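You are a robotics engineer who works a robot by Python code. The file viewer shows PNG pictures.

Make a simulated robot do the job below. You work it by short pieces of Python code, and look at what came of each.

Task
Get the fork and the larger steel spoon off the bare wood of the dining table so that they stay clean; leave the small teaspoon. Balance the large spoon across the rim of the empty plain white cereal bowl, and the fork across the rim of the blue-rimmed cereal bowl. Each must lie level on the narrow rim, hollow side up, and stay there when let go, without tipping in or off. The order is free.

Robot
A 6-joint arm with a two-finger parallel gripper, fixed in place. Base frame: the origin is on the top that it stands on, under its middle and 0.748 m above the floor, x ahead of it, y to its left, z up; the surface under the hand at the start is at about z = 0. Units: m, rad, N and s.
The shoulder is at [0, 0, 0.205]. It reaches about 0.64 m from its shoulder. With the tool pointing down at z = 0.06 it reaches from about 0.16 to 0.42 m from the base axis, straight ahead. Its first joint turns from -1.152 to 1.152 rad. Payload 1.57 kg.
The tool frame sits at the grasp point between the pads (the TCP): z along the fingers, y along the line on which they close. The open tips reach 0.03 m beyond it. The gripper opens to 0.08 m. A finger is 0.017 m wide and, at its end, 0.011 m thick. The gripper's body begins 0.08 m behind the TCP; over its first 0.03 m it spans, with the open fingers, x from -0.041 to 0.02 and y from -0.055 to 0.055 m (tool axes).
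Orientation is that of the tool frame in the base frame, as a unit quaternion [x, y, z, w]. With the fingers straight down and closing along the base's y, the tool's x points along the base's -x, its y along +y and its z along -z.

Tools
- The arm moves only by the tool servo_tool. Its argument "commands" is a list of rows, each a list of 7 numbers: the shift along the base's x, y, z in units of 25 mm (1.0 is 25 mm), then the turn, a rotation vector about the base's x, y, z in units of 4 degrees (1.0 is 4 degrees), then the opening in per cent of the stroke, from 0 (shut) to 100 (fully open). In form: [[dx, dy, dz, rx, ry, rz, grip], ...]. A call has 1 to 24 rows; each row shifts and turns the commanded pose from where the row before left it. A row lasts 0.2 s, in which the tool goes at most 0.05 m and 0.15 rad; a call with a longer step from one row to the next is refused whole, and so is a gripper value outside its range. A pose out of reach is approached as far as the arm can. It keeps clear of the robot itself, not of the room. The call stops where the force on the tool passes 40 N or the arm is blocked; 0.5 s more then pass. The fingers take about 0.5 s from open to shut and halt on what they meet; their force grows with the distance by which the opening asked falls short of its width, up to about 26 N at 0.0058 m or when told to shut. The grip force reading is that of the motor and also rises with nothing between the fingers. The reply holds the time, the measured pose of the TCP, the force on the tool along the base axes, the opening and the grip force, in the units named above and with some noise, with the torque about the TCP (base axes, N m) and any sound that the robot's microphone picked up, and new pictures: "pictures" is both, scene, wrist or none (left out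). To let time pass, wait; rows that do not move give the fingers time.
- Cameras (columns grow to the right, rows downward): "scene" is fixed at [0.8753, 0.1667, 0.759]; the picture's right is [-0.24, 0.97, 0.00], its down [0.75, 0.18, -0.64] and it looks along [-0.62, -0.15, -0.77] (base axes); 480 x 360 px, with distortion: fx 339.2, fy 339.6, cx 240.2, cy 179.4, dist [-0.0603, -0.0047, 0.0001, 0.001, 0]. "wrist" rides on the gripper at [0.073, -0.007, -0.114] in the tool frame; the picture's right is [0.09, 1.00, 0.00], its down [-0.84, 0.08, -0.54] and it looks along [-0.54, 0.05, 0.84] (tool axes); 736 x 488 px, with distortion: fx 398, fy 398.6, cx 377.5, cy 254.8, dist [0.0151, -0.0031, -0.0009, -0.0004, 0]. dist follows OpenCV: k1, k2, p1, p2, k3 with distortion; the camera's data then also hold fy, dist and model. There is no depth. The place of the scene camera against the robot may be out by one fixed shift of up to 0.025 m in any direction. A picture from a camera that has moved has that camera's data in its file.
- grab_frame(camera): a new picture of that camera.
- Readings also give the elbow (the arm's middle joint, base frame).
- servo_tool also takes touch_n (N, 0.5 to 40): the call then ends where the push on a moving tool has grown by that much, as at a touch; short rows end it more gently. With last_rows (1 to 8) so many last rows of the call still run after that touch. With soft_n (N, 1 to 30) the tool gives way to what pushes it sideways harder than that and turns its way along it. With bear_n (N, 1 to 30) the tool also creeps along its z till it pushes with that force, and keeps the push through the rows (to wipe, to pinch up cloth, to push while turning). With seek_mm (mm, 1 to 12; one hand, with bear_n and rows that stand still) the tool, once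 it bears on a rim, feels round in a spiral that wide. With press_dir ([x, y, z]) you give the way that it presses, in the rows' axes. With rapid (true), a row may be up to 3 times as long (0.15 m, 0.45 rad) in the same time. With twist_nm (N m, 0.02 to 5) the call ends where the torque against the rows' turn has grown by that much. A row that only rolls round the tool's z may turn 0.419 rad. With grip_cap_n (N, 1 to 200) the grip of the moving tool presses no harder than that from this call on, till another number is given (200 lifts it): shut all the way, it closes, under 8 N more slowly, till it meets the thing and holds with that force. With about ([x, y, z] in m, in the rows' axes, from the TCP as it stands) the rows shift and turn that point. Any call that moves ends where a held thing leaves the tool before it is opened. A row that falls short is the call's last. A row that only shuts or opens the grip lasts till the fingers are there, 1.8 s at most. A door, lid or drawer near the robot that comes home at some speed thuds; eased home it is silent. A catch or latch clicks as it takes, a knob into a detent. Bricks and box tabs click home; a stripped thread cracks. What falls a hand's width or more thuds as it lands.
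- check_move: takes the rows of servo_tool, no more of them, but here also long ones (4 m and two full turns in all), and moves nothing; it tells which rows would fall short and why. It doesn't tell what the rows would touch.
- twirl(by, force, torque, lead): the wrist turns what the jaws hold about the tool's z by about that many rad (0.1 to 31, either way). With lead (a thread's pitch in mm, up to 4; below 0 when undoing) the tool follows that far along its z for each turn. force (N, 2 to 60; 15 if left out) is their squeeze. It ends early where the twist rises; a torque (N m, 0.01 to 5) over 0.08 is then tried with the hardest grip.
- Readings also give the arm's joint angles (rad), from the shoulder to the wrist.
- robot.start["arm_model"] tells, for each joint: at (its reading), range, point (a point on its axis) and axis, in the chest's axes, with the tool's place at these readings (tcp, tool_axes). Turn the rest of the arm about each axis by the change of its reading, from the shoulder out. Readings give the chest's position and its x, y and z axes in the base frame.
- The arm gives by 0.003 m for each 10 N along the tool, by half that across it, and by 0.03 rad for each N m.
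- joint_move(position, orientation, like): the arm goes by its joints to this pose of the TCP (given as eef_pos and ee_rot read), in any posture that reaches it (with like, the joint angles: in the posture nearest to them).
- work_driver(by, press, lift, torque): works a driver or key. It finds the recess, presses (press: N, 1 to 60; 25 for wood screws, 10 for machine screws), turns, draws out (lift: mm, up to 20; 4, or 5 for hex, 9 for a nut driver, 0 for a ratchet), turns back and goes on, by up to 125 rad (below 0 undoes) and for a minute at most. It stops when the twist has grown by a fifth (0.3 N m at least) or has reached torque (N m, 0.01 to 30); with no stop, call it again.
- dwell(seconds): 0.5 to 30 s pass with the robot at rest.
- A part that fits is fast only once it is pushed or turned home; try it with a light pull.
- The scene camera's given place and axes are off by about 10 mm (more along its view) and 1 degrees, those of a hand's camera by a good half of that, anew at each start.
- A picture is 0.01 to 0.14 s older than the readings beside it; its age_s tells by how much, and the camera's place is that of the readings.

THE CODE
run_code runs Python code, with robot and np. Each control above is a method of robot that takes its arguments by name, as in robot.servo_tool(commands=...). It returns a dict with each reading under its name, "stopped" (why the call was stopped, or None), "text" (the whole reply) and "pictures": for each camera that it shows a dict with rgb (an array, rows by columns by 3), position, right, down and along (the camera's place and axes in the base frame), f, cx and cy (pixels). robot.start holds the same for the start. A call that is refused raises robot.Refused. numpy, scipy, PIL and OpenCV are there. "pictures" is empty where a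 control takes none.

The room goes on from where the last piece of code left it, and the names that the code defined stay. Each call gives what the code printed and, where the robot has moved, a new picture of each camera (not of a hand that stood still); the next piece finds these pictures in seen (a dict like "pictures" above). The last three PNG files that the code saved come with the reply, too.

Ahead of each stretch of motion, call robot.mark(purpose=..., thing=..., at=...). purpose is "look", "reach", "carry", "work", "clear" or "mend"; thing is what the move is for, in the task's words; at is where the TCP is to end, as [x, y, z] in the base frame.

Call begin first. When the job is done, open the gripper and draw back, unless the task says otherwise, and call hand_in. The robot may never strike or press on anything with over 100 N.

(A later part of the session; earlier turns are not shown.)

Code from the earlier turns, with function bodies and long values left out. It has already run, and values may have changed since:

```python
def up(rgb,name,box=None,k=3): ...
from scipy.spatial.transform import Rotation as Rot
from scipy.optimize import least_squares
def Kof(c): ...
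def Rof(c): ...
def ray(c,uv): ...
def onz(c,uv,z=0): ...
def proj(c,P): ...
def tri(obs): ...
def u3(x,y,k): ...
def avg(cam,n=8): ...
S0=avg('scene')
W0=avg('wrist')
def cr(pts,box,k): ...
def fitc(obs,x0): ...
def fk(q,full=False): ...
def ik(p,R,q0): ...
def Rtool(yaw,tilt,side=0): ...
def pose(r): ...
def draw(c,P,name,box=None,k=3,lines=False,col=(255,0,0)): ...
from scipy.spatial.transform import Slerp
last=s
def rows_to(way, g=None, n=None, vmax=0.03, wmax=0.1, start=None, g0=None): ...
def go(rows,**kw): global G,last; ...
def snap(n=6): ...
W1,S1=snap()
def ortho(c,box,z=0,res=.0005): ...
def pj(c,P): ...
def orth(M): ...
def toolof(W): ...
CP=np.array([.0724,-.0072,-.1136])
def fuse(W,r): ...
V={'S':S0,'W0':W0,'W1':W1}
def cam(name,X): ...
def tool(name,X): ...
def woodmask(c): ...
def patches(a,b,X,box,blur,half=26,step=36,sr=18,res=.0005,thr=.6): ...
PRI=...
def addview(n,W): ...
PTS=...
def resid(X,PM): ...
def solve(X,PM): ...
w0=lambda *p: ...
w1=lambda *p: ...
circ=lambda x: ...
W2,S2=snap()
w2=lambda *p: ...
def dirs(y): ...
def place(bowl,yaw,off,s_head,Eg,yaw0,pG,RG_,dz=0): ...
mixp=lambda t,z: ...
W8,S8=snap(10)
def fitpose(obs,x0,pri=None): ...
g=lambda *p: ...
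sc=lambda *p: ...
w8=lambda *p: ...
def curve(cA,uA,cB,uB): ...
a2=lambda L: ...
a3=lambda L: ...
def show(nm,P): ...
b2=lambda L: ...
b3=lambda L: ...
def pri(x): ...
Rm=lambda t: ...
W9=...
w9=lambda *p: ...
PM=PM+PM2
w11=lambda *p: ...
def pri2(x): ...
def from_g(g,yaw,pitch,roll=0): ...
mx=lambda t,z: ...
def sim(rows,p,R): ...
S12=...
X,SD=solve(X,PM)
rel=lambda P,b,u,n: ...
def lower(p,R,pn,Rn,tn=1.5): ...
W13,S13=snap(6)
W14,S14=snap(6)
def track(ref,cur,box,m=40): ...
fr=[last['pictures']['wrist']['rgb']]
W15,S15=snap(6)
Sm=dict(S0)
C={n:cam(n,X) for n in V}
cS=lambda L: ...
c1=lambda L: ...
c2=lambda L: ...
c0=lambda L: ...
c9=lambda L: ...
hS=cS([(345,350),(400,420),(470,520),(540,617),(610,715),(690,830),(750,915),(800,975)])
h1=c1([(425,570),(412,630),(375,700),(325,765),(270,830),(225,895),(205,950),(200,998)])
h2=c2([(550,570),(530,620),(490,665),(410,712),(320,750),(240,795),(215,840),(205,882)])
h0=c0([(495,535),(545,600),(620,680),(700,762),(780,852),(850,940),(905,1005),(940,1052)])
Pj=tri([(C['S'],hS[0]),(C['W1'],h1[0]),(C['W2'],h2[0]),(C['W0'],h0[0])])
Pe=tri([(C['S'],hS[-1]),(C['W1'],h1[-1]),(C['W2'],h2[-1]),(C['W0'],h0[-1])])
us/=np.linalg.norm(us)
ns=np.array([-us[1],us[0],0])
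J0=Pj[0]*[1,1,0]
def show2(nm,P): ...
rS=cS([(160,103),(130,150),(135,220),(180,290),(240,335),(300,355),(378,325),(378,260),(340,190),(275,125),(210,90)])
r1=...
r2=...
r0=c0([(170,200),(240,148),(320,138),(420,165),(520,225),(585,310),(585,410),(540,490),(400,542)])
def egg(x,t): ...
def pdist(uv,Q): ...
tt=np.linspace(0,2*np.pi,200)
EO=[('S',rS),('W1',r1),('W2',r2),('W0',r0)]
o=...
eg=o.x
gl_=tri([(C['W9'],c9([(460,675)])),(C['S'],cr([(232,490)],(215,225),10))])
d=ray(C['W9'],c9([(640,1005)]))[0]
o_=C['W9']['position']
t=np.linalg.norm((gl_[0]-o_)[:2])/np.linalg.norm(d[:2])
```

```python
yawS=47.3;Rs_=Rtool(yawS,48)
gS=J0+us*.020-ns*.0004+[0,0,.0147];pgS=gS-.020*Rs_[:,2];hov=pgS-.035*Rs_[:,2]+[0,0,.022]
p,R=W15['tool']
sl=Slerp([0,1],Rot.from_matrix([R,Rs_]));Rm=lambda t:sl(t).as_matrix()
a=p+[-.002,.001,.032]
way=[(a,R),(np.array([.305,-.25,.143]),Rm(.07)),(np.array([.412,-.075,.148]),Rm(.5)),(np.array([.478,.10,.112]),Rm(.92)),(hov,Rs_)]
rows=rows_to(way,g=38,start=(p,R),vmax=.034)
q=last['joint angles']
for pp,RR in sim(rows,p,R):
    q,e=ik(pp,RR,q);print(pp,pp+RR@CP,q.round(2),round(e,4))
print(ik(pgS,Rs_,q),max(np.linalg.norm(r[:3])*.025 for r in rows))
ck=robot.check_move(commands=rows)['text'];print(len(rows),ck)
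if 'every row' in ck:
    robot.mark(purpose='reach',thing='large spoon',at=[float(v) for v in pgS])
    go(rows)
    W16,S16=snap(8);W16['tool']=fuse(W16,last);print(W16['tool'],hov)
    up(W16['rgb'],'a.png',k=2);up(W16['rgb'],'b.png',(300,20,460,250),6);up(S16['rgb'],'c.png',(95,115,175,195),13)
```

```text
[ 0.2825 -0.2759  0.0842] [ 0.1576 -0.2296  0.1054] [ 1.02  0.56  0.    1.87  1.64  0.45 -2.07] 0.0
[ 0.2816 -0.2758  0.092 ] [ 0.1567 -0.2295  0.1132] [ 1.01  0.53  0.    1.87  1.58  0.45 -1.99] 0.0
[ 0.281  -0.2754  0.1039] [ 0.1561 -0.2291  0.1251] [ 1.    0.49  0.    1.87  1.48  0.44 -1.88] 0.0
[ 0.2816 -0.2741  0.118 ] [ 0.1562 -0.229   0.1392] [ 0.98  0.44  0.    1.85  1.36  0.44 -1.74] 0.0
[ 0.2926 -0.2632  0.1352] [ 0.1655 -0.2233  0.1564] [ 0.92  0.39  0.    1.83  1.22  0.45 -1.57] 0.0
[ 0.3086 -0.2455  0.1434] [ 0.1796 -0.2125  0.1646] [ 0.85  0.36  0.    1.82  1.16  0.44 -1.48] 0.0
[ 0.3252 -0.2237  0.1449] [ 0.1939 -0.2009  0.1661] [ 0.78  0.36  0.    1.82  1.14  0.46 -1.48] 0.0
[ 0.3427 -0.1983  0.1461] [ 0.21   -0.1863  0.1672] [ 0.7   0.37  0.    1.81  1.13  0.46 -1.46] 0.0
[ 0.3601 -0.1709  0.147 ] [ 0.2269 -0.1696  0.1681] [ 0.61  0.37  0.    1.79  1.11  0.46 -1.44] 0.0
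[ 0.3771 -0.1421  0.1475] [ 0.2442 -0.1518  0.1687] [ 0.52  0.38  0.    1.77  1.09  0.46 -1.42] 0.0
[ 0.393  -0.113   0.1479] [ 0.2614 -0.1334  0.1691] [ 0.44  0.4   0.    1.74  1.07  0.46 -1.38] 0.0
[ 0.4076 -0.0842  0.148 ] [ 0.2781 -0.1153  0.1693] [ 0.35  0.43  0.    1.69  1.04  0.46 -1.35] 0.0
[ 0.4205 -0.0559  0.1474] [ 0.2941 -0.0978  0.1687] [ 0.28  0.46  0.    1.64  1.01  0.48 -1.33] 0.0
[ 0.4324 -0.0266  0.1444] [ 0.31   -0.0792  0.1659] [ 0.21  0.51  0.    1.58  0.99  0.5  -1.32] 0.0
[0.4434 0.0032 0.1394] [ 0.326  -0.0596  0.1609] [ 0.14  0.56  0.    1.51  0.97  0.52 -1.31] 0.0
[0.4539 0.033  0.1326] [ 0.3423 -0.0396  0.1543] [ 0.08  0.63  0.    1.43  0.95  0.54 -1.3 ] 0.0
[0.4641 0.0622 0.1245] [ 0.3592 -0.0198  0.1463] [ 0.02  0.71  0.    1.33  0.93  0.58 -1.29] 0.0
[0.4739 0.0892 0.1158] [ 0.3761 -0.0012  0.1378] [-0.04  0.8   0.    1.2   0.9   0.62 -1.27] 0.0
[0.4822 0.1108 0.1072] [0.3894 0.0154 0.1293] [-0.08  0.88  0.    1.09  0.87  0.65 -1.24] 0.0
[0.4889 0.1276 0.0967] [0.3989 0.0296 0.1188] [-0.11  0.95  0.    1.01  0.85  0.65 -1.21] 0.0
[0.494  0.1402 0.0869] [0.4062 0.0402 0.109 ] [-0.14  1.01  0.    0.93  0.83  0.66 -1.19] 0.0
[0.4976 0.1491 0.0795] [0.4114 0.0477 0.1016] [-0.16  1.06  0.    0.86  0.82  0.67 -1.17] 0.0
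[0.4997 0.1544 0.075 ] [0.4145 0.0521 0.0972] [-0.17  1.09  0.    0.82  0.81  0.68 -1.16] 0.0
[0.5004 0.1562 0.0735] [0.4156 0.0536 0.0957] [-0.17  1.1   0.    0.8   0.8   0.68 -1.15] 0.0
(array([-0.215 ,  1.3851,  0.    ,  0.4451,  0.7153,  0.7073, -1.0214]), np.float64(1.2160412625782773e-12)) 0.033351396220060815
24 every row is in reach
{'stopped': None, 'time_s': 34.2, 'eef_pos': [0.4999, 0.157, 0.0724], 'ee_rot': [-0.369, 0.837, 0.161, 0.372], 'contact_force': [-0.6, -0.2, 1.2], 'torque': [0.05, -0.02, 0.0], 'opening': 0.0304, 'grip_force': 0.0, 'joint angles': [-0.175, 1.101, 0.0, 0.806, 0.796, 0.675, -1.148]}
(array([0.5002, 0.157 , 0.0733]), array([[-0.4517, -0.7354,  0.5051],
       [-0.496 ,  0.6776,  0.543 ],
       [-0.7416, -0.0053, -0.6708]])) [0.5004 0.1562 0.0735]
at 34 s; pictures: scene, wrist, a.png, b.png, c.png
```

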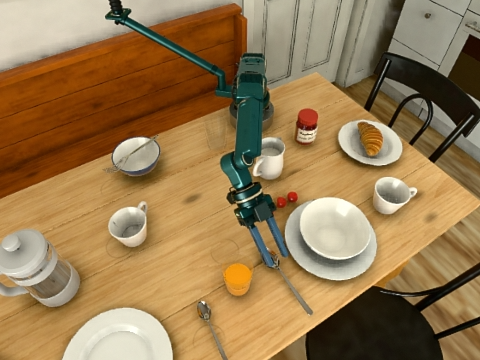

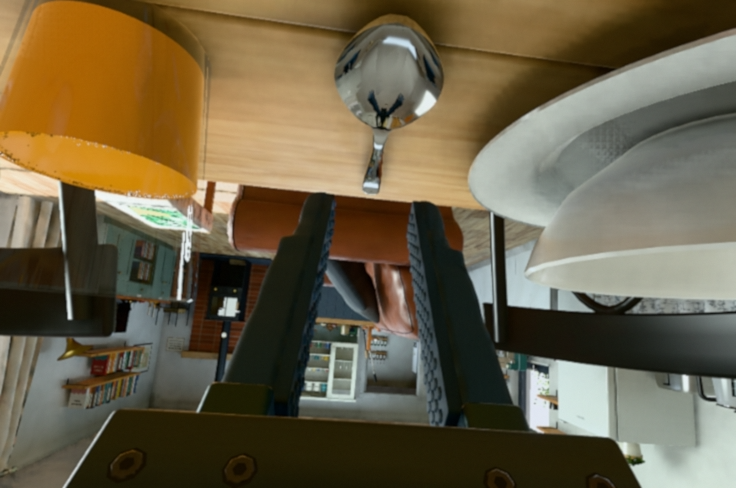

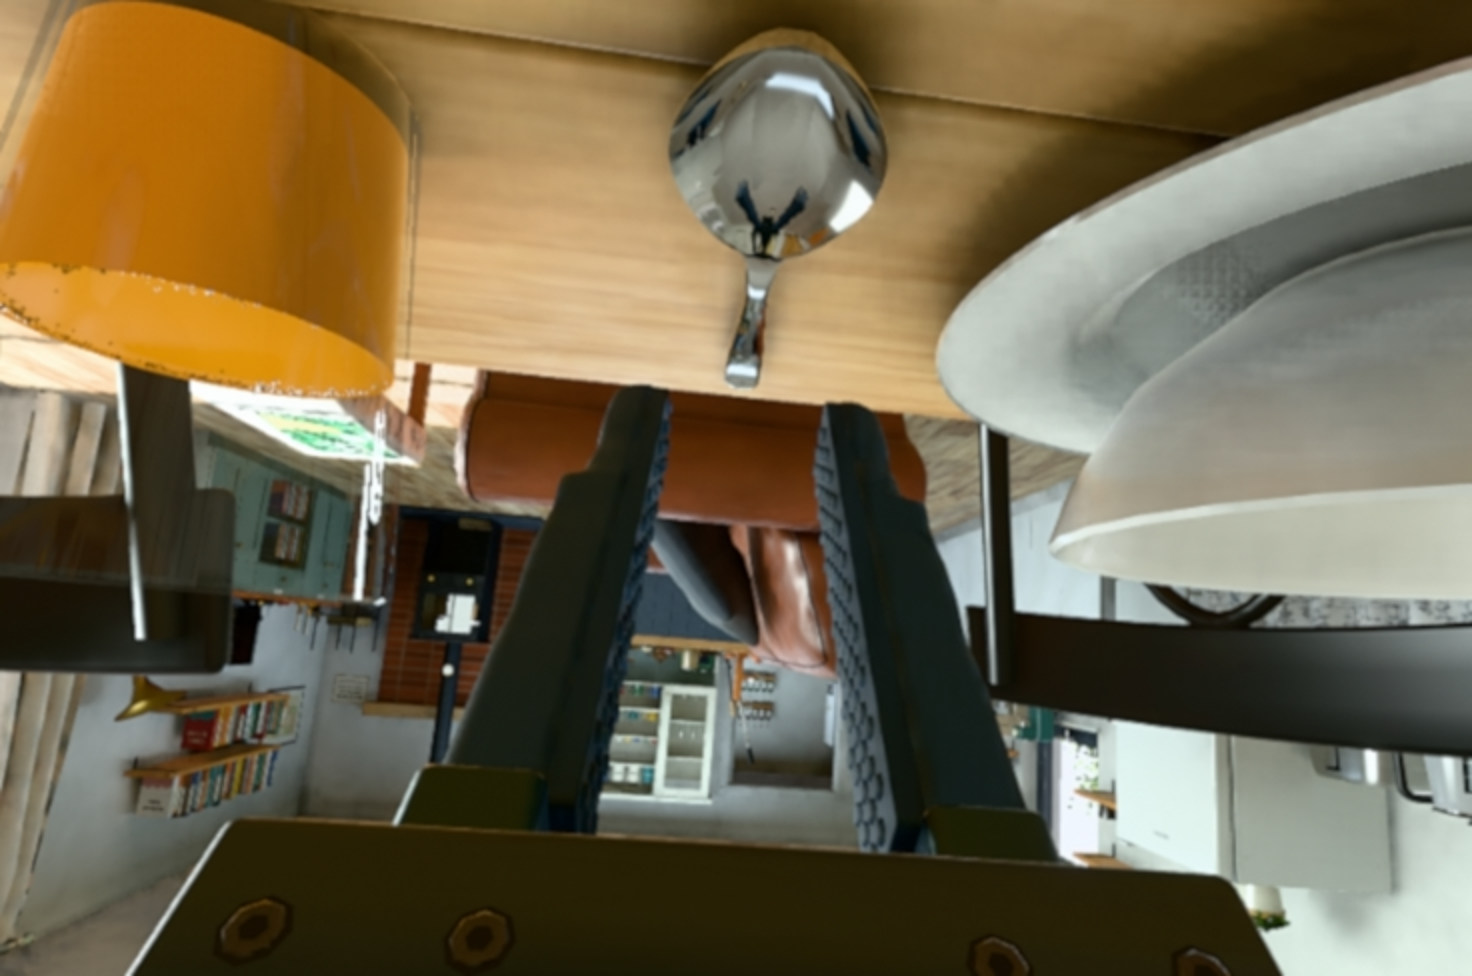

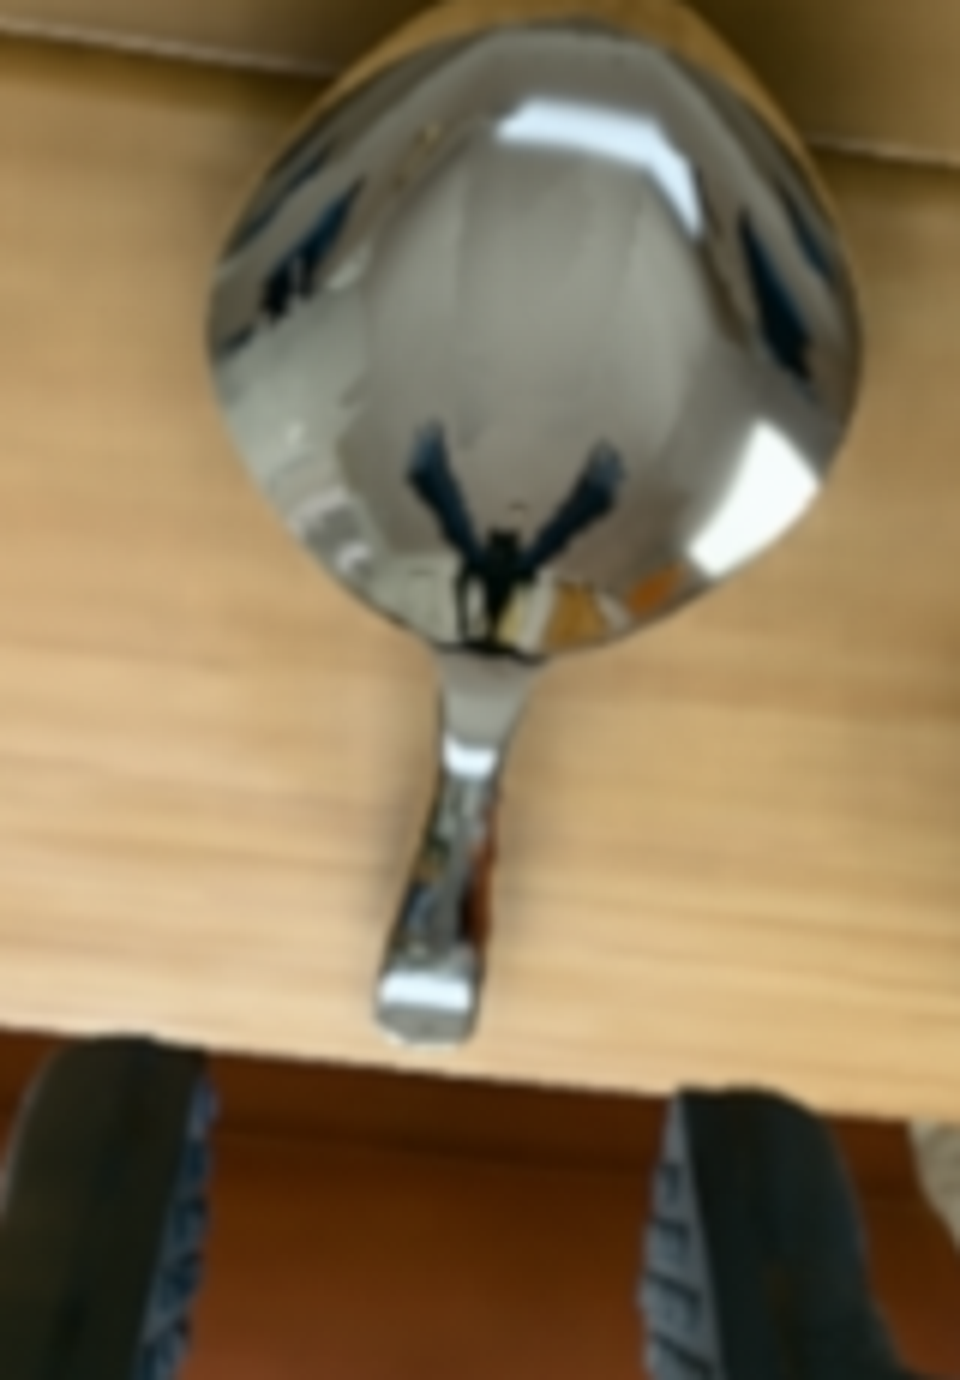

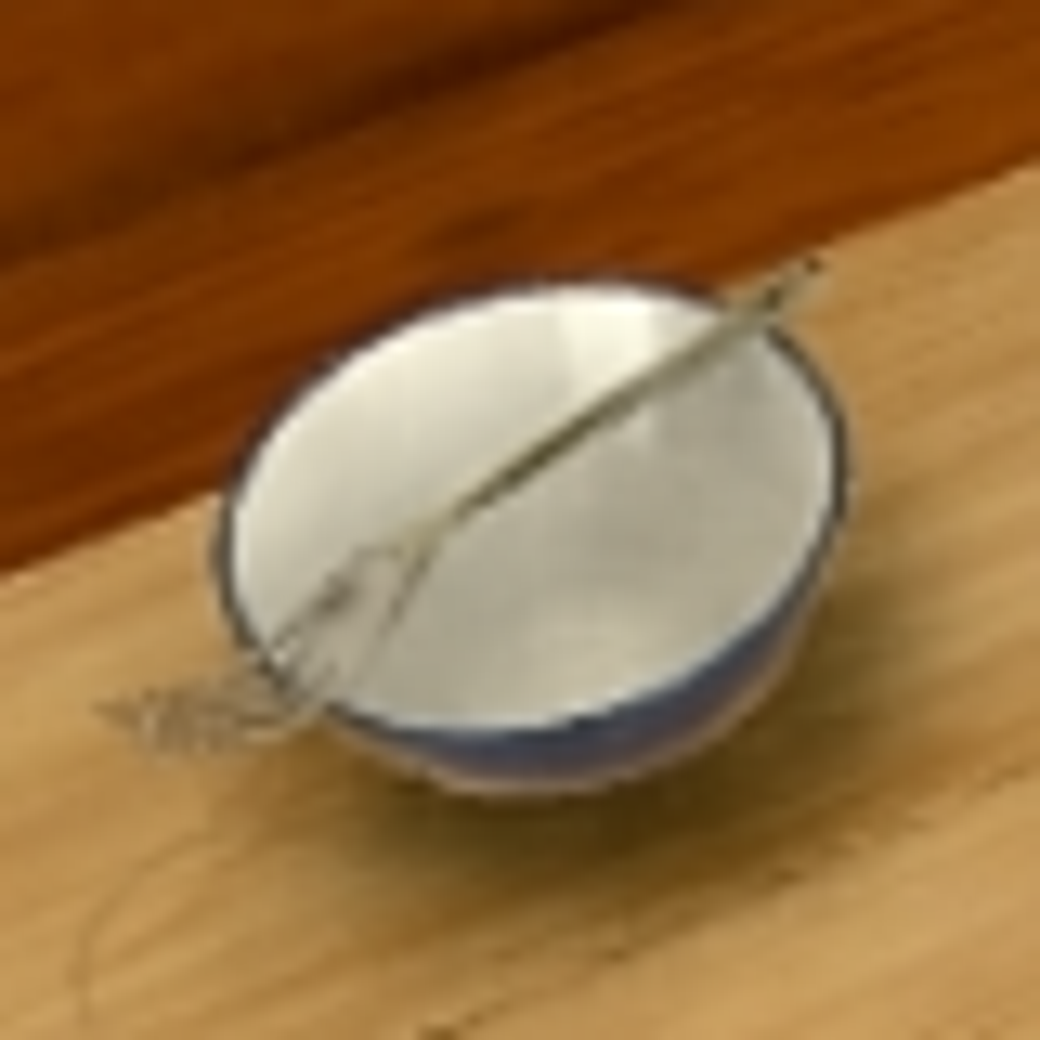

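```python
addview('W16',W16)
c16=lambda L:cr(L,(300,20),6)
PTS['send'].append(('W16',c16([(422,1047)])))
PTS['sj']=[('S',hS[:1]),('W1',h1[:1]),('W2',h2[:1]),('W16',c16([(490,655)]))];PRI['sj']=(Pj[0],.1)
PM2=[m for m in(patches('W1','W16',X,(.35,.7,0,.35),1.5,sr=8),patches('W2','W16',X,(.35,.7,0,.35),1.5,sr=8)) if m]
PM=PM+PM2;X,SD=solve(X,PM);C={n:cam(n,X) for n in V}
print([len(m[2]) for m in PM2],X['pW16'],X['rW16'],X['sj'],X['send'],X['zt'])
J0=X['sj']*[1,1,0];us=(X['send']-X['sj'])*[1,1,0];us/=np.linalg.norm(us);ns=np.array([-us[1],us[0],0]);yawS=np.degrees(np.arctan2(us[1],us[0]));print(yawS)
for l,r,y,z in((440,533,690,.017),(440,502,765,.0165),(420,497,850,.012),(378,482,980,.003)):
    show2('w',onz(C['W16'],c16([(l,y),(r,y+6)]),z))
p,R=tool('W16',X)
Rs_=Rtool(yawS,48);gS=J0+us*.021+[0,0,.0146];pgS=gS-.020*Rs_[:,2]
rows=rows_to([(pgS-.012*Rs_[:,2]+[0,0,.012],Rs_),(pgS,Rs_)],g=30,start=(p,R),vmax=.014)
ck=robot.check_move(commands=rows)['text'];print(len(rows),ck)
if 'every row' in ck:
    go(rows)
    W17,S17=snap(6);W17['tool']=fuse(W17,last);print(W17['tool'],pgS)
    up(W17['rgb'],'b.png',(290,80,470,280),6)
```

```text
[5, 3] [ 0.     -0.0005 -0.0002] [ 0.0002 -0.0002 -0.0001] [0.5143 0.1729 0.0149] [0.6016 0.2669 0.0024] [-0.0005]
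47.1225278356762
w
[[ 2.   1.5]
 [-3.2  3.5]
 [17.5 17.5]]
w
[[15.6 15.6]
 [-2.5  2.4]
 [17.  17. ]]
w
[[43.6 43.2]
 [-3.2  3.8]
 [12.5 12.5]]
w
[[104.1 102.8]
 [ -6.    6. ]
 [  3.5   3.5]]
7 every row is in reach
{'stopped': None, 'time_s': 36.2, 'eef_pos': [0.5187, 0.1754, 0.0308], 'ee_rot': [-0.366, 0.837, 0.164, 0.372], 'contact_force': [-0.2, 0.0, -0.6], 'torque': [0.01, 0.0, 0.0], 'opening': 0.0241, 'grip_force': 0.1, 'joint angles': [-0.216, 1.395, 0.0, 0.415, 0.702, 0.723, -1.002]}
(array([0.519 , 0.1755, 0.0299]), array([[-0.4542, -0.735 ,  0.5034],
       [-0.4906,  0.678 ,  0.5473],
       [-0.7436,  0.0016, -0.6686]])) [0.5184 0.1774 0.028 ]
at 36 s; pictures: scene, wrist, b.png
```

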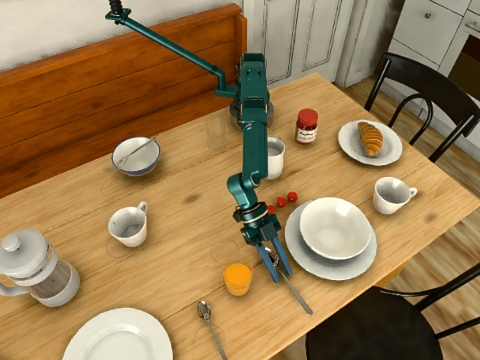

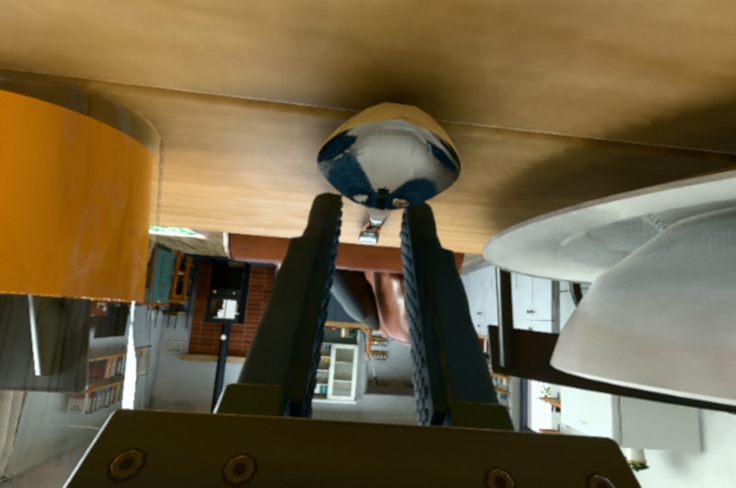

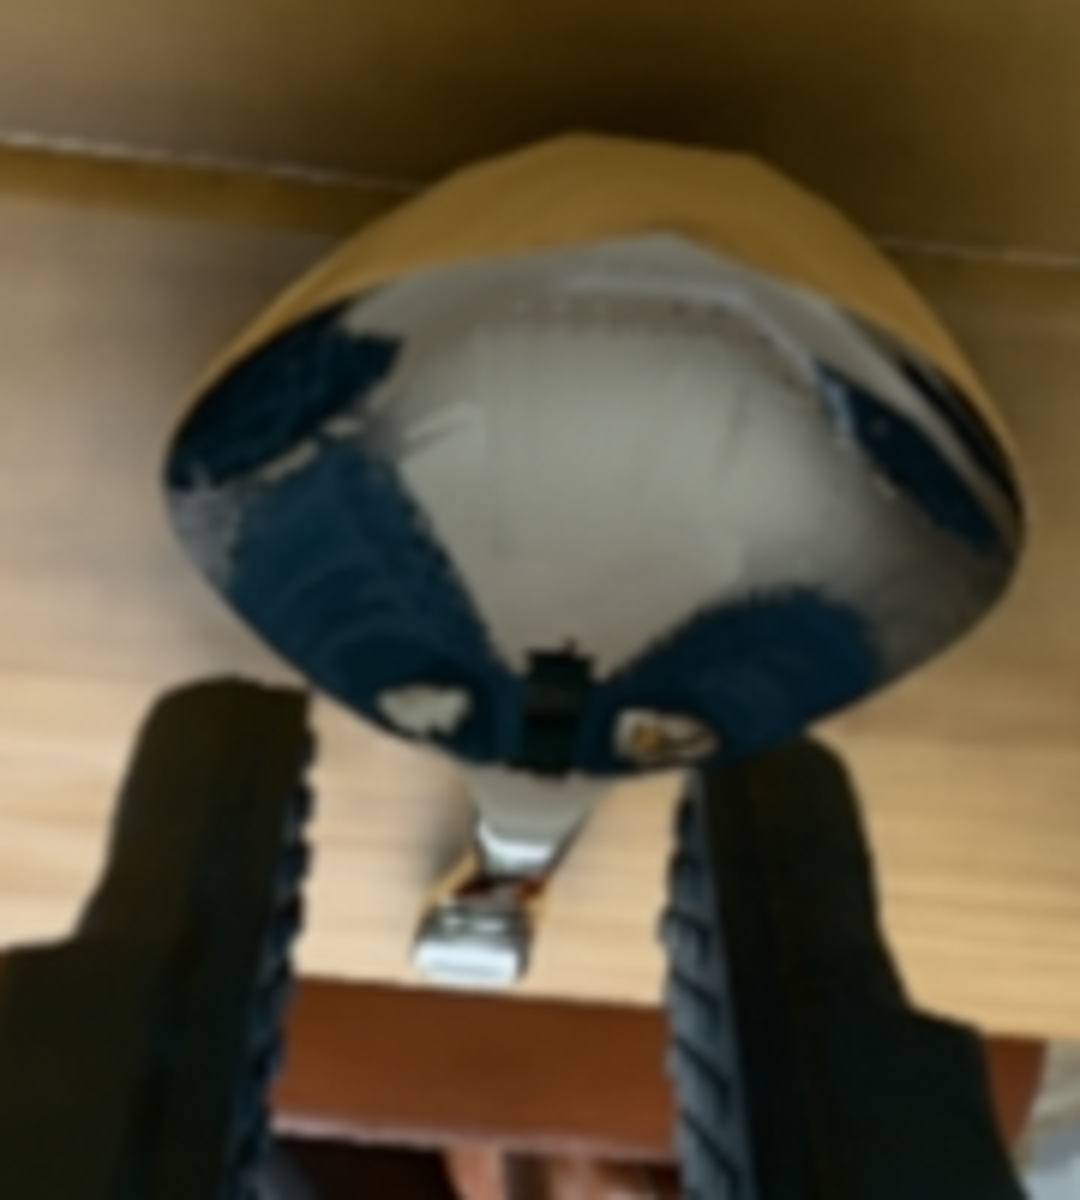

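```python
d=(ns*.0019+us*.0008+[0,0,-.0014])/.025
go([[*map(float,d),0,0,0,24.],[0,0,0,0,0,0,0.]],grip_cap_n=14)
W18,S18=snap(6);W18['tool']=fuse(W18,last);print(W18['tool'],pgS)
up(W18['rgb'],'b.png',(290,80,470,280),6)
up(S18['rgb'],'a.png',(240,225,330,320),11)
```

```text
{'stopped': None, 'time_s': 37.7, 'eef_pos': [0.5179, 0.1777, 0.0285], 'ee_rot': [-0.366, 0.837, 0.164, 0.372], 'contact_force': [0.5, -0.8, 1.4], 'torque': [0.01, -0.03, 0.01], 'opening': 0.0058, 'grip_force': 13.6, 'joint angles': [-0.22, 1.388, 0.0, 0.44, 0.712, 0.707, -1.014]}
(array([0.5178, 0.1773, 0.028 ]), array([[-0.4546, -0.7351,  0.5031],
       [-0.4908,  0.678 ,  0.5472],
       [-0.7433,  0.0018, -0.669 ]])) [0.5184 0.1774 0.028 ]
at 38 s; pictures: scene, wrist, b.png, a.png
```

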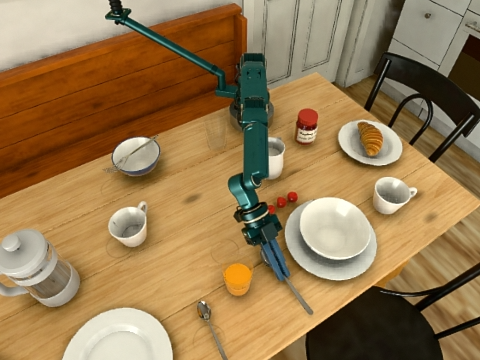

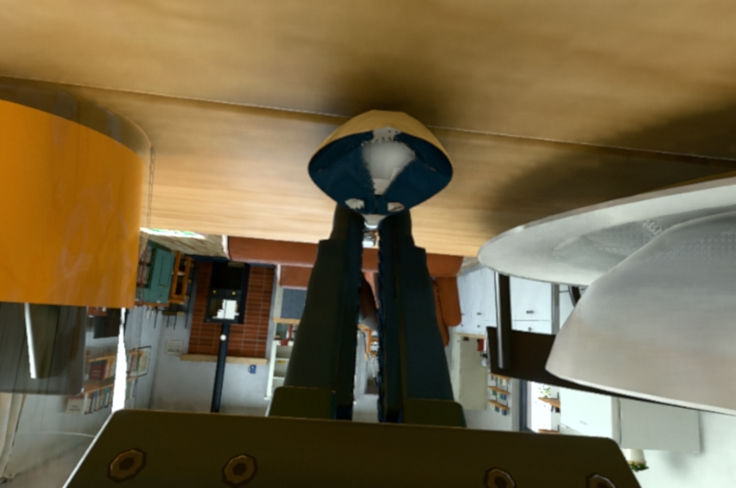

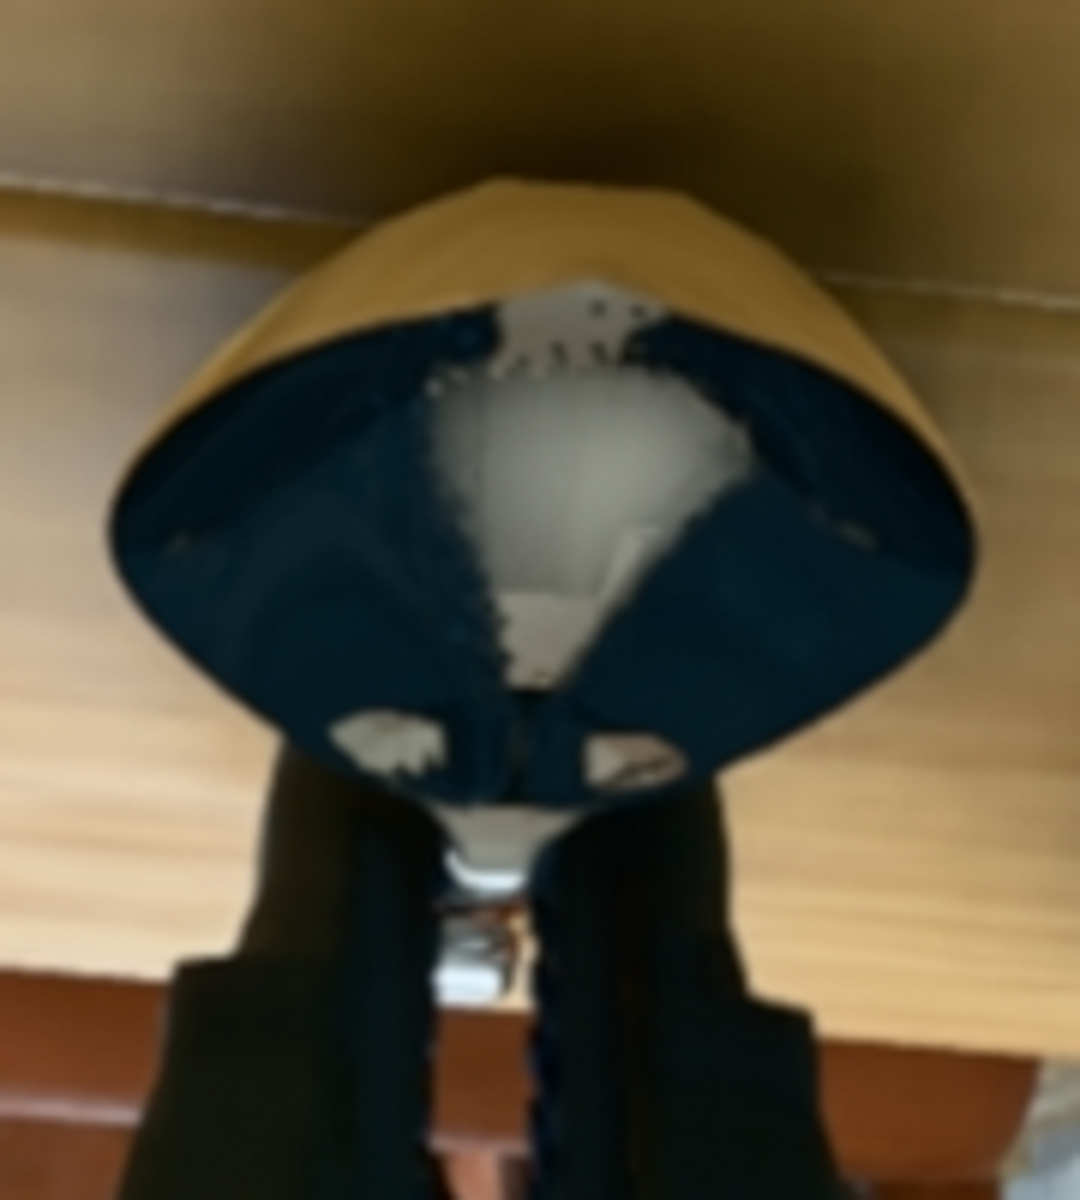

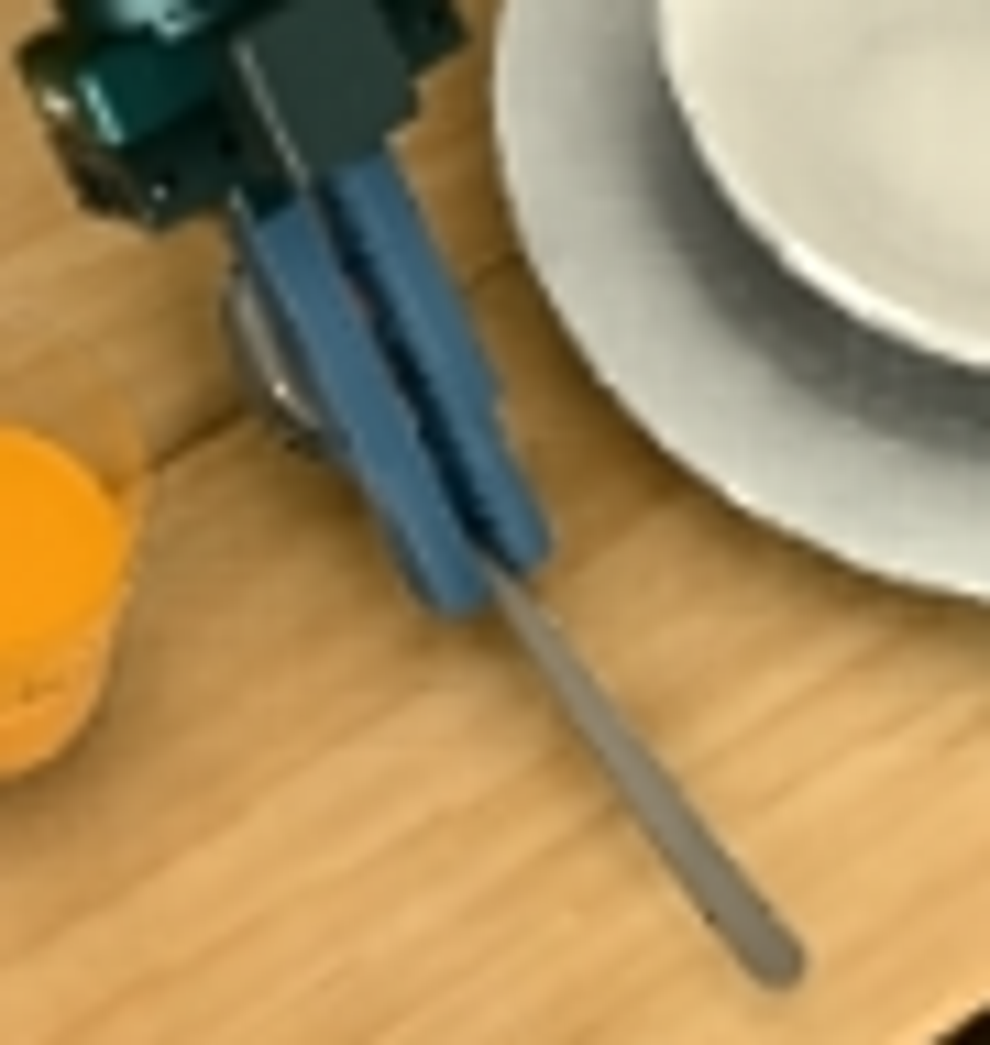

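```python
addview('W17',W17);addview('W18',W18)
c17=lambda L:cr(L,(290,80),6)
PTS['sj'].append(('W17',c17([(540,771)])));PTS['send'].append(('W17',c17([(468,980)])))
PM2=[m for m in(patches('W16','W17',X,(.35,.7,0,.35),1.2,half=18,step=24,sr=8),patches('W17','W18',X,(.35,.7,0,.35),1.2,half=18,step=24,sr=8),patches('W1','W17',X,(.35,.7,0,.35),1.5,half=18,step=24,sr=8)) if m]
PM=PM+PM2;X,SD=solve(X,PM);C={n:cam(n,X) for n in V}
print([len(m[2]) for m in PM2],X['pW17'],X['pW18'],X['sj'],X['send'],X['zt'])
J0=X['sj']*[1,1,0];us=(X['send']-X['sj'])*[1,1,0];us/=np.linalg.norm(us);ns=np.array([-us[1],us[0],0]);yawS=np.degrees(np.arctan2(us[1],us[0]));print(yawS)
r16=c16([(578,14),(480,25),(400,60),(320,118),(255,195),(215,280),(207,350),(235,445),(295,545),(370,615),(620,641),(720,585),(810,505),(858,405),(858,320),(825,225),(765,125),(690,55)])
r17=c17([(665,230),(560,245),(450,262),(350,297),(260,350),(190,410),(163,480),(200,570),(280,660),(380,730),(700,763),(820,718),(940,650),(1015,570),(1020,500),(975,420),(900,345),(790,283)])
EO=[('S',rS),('W1',r1),('W2',r2),('W0',r0),('W16',r16),('W17',r17)]
o=least_squares(lambda x:np.concatenate([pdist(uv,pj(C[n],egg(x,tt)))*(.5 if n in('W16','W17') else 1) for n,uv in EO]),eg,x_scale=[.001,.001,1,.001,.001,.05,.001,.02,.02]);eg=o.x;print(eg,np.std(o.fun))
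show2('egg',egg(eg,np.array([np.pi,np.pi/2,-np.pi/2,0])))
show2('tip',tri([(C['W16'],r16[0]),(C['W17'],r17[0]),(C['S'],rS[0])])[0][None])
for n,uv in(('W16',[u3(784,29,2)]),('W17',c17([(665,143)])),('W18',c17([(590,184)]))):
    d=ray(C[n],uv)[0];P=onz(C[n],uv,X['zt'][0])[0];print(n,'tangent hits table at s',(P-J0)@us,'slope',np.degrees(np.arctan2(-d[2],d@us)))
SIL=[('W17',c17([(215,360),(290,285),(365,225),(450,175),(520,150),(575,131),(665,143),(755,157),(810,195),(860,235),(920,305),(975,395)])),
     ('W16',cr([(700,80),(730,54),(760,34),(784,29),(812,32),(835,47),(860,80)],(0,0),2)),
     ('W2',c2([(370,310),(440,225),(520,170),(600,135),(690,124),(790,130),(870,170),(930,215)])),
     ('W1',c1([(270,270),(340,200),(410,145),(480,115),(560,108),(640,122),(700,165)])),
     ('W9',c9([(975,215),(1020,160),(1075,124),(1130,113)]))]
from scipy.spatial import ConvexHull
rim3=egg(eg,np.linspace(0,2*np.pi,72,endpoint=False))
def shell(x):
    c=J0+us*x[0]+ns*x[1];c[2]=x[2];out=[]
    for rho in np.linspace(0.03,1,24):
        P=c+(rim3-c)*rho;P[:,2]=c[2]+(rim3[:,2]-c[2])*((1-x[3])*rho**2+x[3]*rho**4);out.append(P)
    return np.vstack(out)
def rs(x):
    Sh=shell(x);r=[]
    for n,uv in SIL:
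        Q=pj(C[n],Sh);h=ConvexHull(Q).equations;r.append((uv@h[:,:2].T+h[:,2]).max(1)*(.6 if n in('W16','W17') else 1))
    return np.r_[np.concatenate(r),(x[2]-X['zt'][0])/.0005]
o=least_squares(rs,[-.027,0,0,.3],x_scale=[.001,.001,.001,.1],diff_step=None);print(o.x,np.std(o.fun),np.sqrt(np.diag(np.linalg.inv(o.jac.T@o.jac))))
for s0 in(-.036,-.032,-.028,-.024,-.02):
    o2=least_squares(lambda y:rs(np.r_[s0,y]),[0,0,.3],x_scale=[.001,.001,.1]);print(s0,o2.x,np.sqrt(np.mean(o2.fun**2)))
```

```text
[9, 28, 7] [ 0.0001 -0.0002 -0.0002] [-0.0002  0.0003 -0.0006] [0.5145 0.1731 0.0147] [0.6017 0.2668 0.0025] [-0.0003]
47.05361030336028
[ 0.4949  0.1518 46.7761  0.0308  0.019   0.017   0.0133 -0.0004  0.0304] 0.67083936271084
egg
[[-59.8 -28.9 -29.1   1.9]
 [  0.   18.9 -19.1  -0.3]
 [ 13.5  14.1  13.   13.5]]
tip
[[-61.2]
 [  0.1]
 [ 14. ]]
W16 tangent hits table at s -0.04745333987708818 slope 40.57649038991681
W17 tangent hits table at s -0.043180446961111306 slope 30.38131253127931
W18 tangent hits table at s -0.04267576101910943 slope 29.35448350132698
[-0.0361  0.0011  0.0004  0.5232] 0.7343506678699264 [0.0029 0.0008 0.0005 0.1746]
-0.036 [0.0012 0.0004 0.5301] 0.7368472666682836
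-0.032 [0.0017 0.0002 0.7024] 0.7734302559883697
-0.028 [0.0024 0.0001 0.8729] 0.8406830450083294
-0.024 [0.003  0.0001 1.0454] 0.9107121243796112
-0.02 [0.0036 0.     1.2098] 0.9881473785820871
at 38 s; pictures: none, as the robot has not moved
```

```python
up(W16['rgb'],'a.png',(510,220,736,320),7)
up(W18['rgb'],'b.png',(530,340,736,430),7)
p18,R18=tool('W18',X)
Jg=J0+[0,0,X['zt'][0]]
Rk=Rot.from_euler('z',yawS,degrees=True).as_matrix();tS=Rk.T@(p18-Jg);RS=Rk.T@R18;print(tS)
def from_j(j,yaw,pitch=0,roll=0):
    Rk=Rot.from_euler('ZYX',[yaw,pitch,roll],degrees=True).as_matrix();return np.array(j)+Rk@tS,Rk@RS
wb=X['white'];print(wb)
for y in(47,52,57,62,67):
    u_,n_=dirs(y);j=np.array([wb[0],wb[1],.068])-n_*.045+u_*(-.07+.030)
    pp,RR=from_j(j,y);print(y,pp,ik(pp,RR,last['joint angles']),ik(pp+[0,0,.02],RR,last['joint angles']))
```

```text
[0.0054 0.0009 0.0277]
[0.404  0.2906 0.0668 0.0853]
47 [0.4126 0.2352 0.0957] (array([-0.4337,  0.7493,  0.    ,  1.4093,  1.0197,  0.3418, -1.2613]), np.float64(3.5216153199719586e-12)) (array([-0.4471,  0.6975,  0.    ,  1.4064,  0.8876,  0.3643, -1.113 ]), np.float64(3.2794760228953724e-11))
52 [0.4174 0.2362 0.0957] (array([-0.3955,  0.7927,  0.    ,  1.3206,  0.9958,  0.4555, -1.3083]), np.float64(3.538769510696135e-10)) (array([-0.405 ,  0.7433,  0.    ,  1.3126,  0.8989,  0.4824, -1.1945]), np.float64(3.344298026625531e-12))
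57 [0.4221 0.2376 0.0957] (array([-0.3639,  0.8448,  0.    ,  1.2146,  0.9606,  0.5714, -1.3351]), np.float64(3.7478296644966395e-10)) (array([-0.3706,  0.7981,  0.    ,  1.2029,  0.8878,  0.6019, -1.2442]), np.float64(4.7824246816085483e-14))
62 [0.4267 0.2393 0.0957] (array([-0.3381,  0.9072,  0.    ,  1.0875,  0.9211,  0.6915, -1.348 ]), np.float64(8.854656679913132e-11)) (array([-0.3429,  0.8635,  0.    ,  1.0721,  0.8658,  0.7252, -1.2729]), np.float64(3.7270634659346843e-10))
67 [0.4311 0.2415 0.0957] (array([-0.3175,  0.983 ,  0.    ,  0.9322,  0.8804,  0.8192, -1.3477]), np.float64(4.979396213645498e-12)) (array([-0.3209,  0.9427,  0.    ,  0.9122,  0.8384,  0.8561, -1.2835]), np.float64(3.363030564764934e-12))
at 38 s; pictures: a.png, b.png
```

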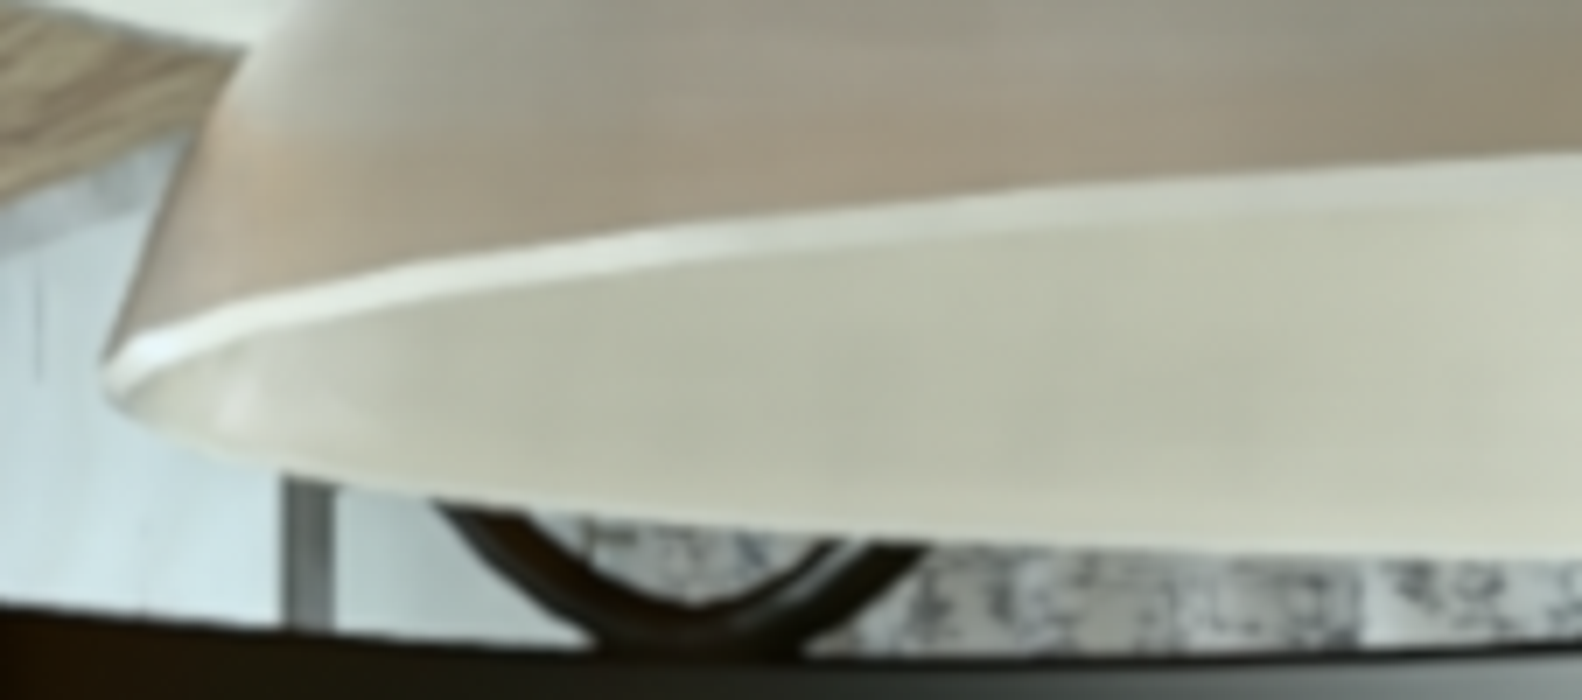

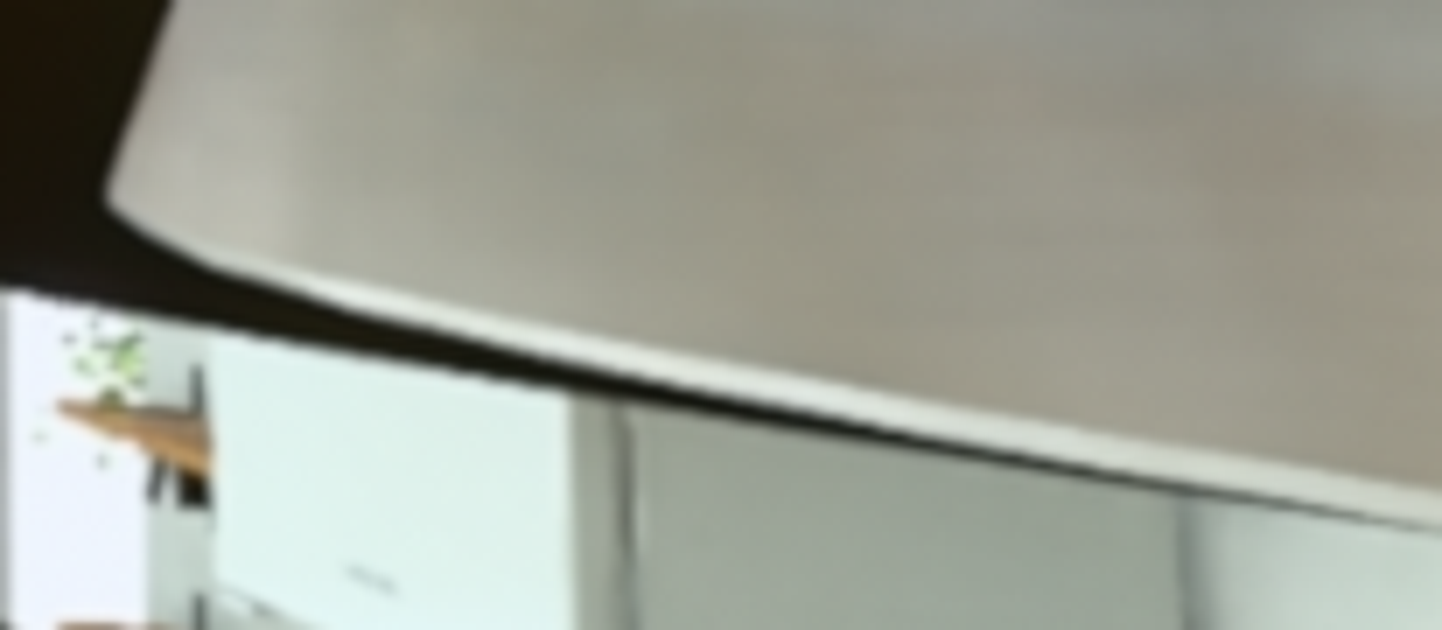

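```python
yawQ=55;uQ,nQ=dirs(yawQ);jQ=np.array([wb[0],wb[1],.0685])-nQ*.045+uQ*(-.07+.030)
mj=lambda t,z:np.r_[(Jg+(jQ-Jg)*t)[:2],z]
way=[from_j(mj(.02,.028),yawS),from_j(mj(.22,.082),yawS+1.5),from_j(mj(.6,.1),yawS+5),from_j(jQ+[0,0,.021],yawQ)]
rows=rows_to(way,start=(p18,R18),vmax=.021)
ck=robot.check_move(commands=rows)['text'];print(len(rows),ck)
SM=np.vstack([(egg(eg,np.linspace(0,2*np.pi,24,endpoint=False))-Jg)@Rk,[[0,0,.015],[.128,0,.0028],[-.03,0,0],[.11,0,0]]])
if 'every row' in ck:
    robot.mark(purpose='carry',thing='large spoon',at=[float(v) for v in from_j(jQ,yawQ)[0]])
    go(rows)
    W19,S19=snap(8);W19['tool']=fuse(W19,last);print(W19['tool'],way[-1])
    addview('W19',W19);C={n:cam(n,X) for n in V};p,R=tool('W19',X);Sw=(SM-tS)@(R@RS.T).T+p
    draw(C['W19'],np.r_[Sw,circ(X['white'])],'a.png',(236,20,736,300),3)
    draw({**C['S'],'rgb':S19['rgb']},np.r_[Sw,circ(X['white'])],'b.png',(280,180,390,290),9)
    up(np.hstack([w['rgb'][95:260,300:460] for w in(W18,W19)]),'c.png',k=5)
```

```text
14 every row is in reach
{'stopped': None, 'time_s': 41.0, 'eef_pos': [0.4205, 0.2373, 0.1187], 'ee_rot': [-0.423, 0.81, 0.188, 0.361], 'contact_force': [0.1, -0.1, -0.3], 'torque': [0.02, 0.02, 0.01], 'opening': 0.006, 'grip_force': 14.3, 'joint angles': [-0.391, 0.77, 0.0, 1.246, 0.873, 0.552, -1.201]}
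(array([0.4206, 0.2376, 0.118 ]), array([[-0.3826, -0.8205,  0.4248],
       [-0.55  ,  0.5717,  0.6088],
       [-0.7424, -0.0007, -0.67  ]])) (array([0.4203, 0.2369, 0.1172]), array([[-0.3814, -0.8225,  0.422 ],
       [-0.5491,  0.5688,  0.6123],
       [-0.7437,  0.0018, -0.6686]]))
at 41 s; pictures: scene, wrist, a.png, b.png, c.png
```

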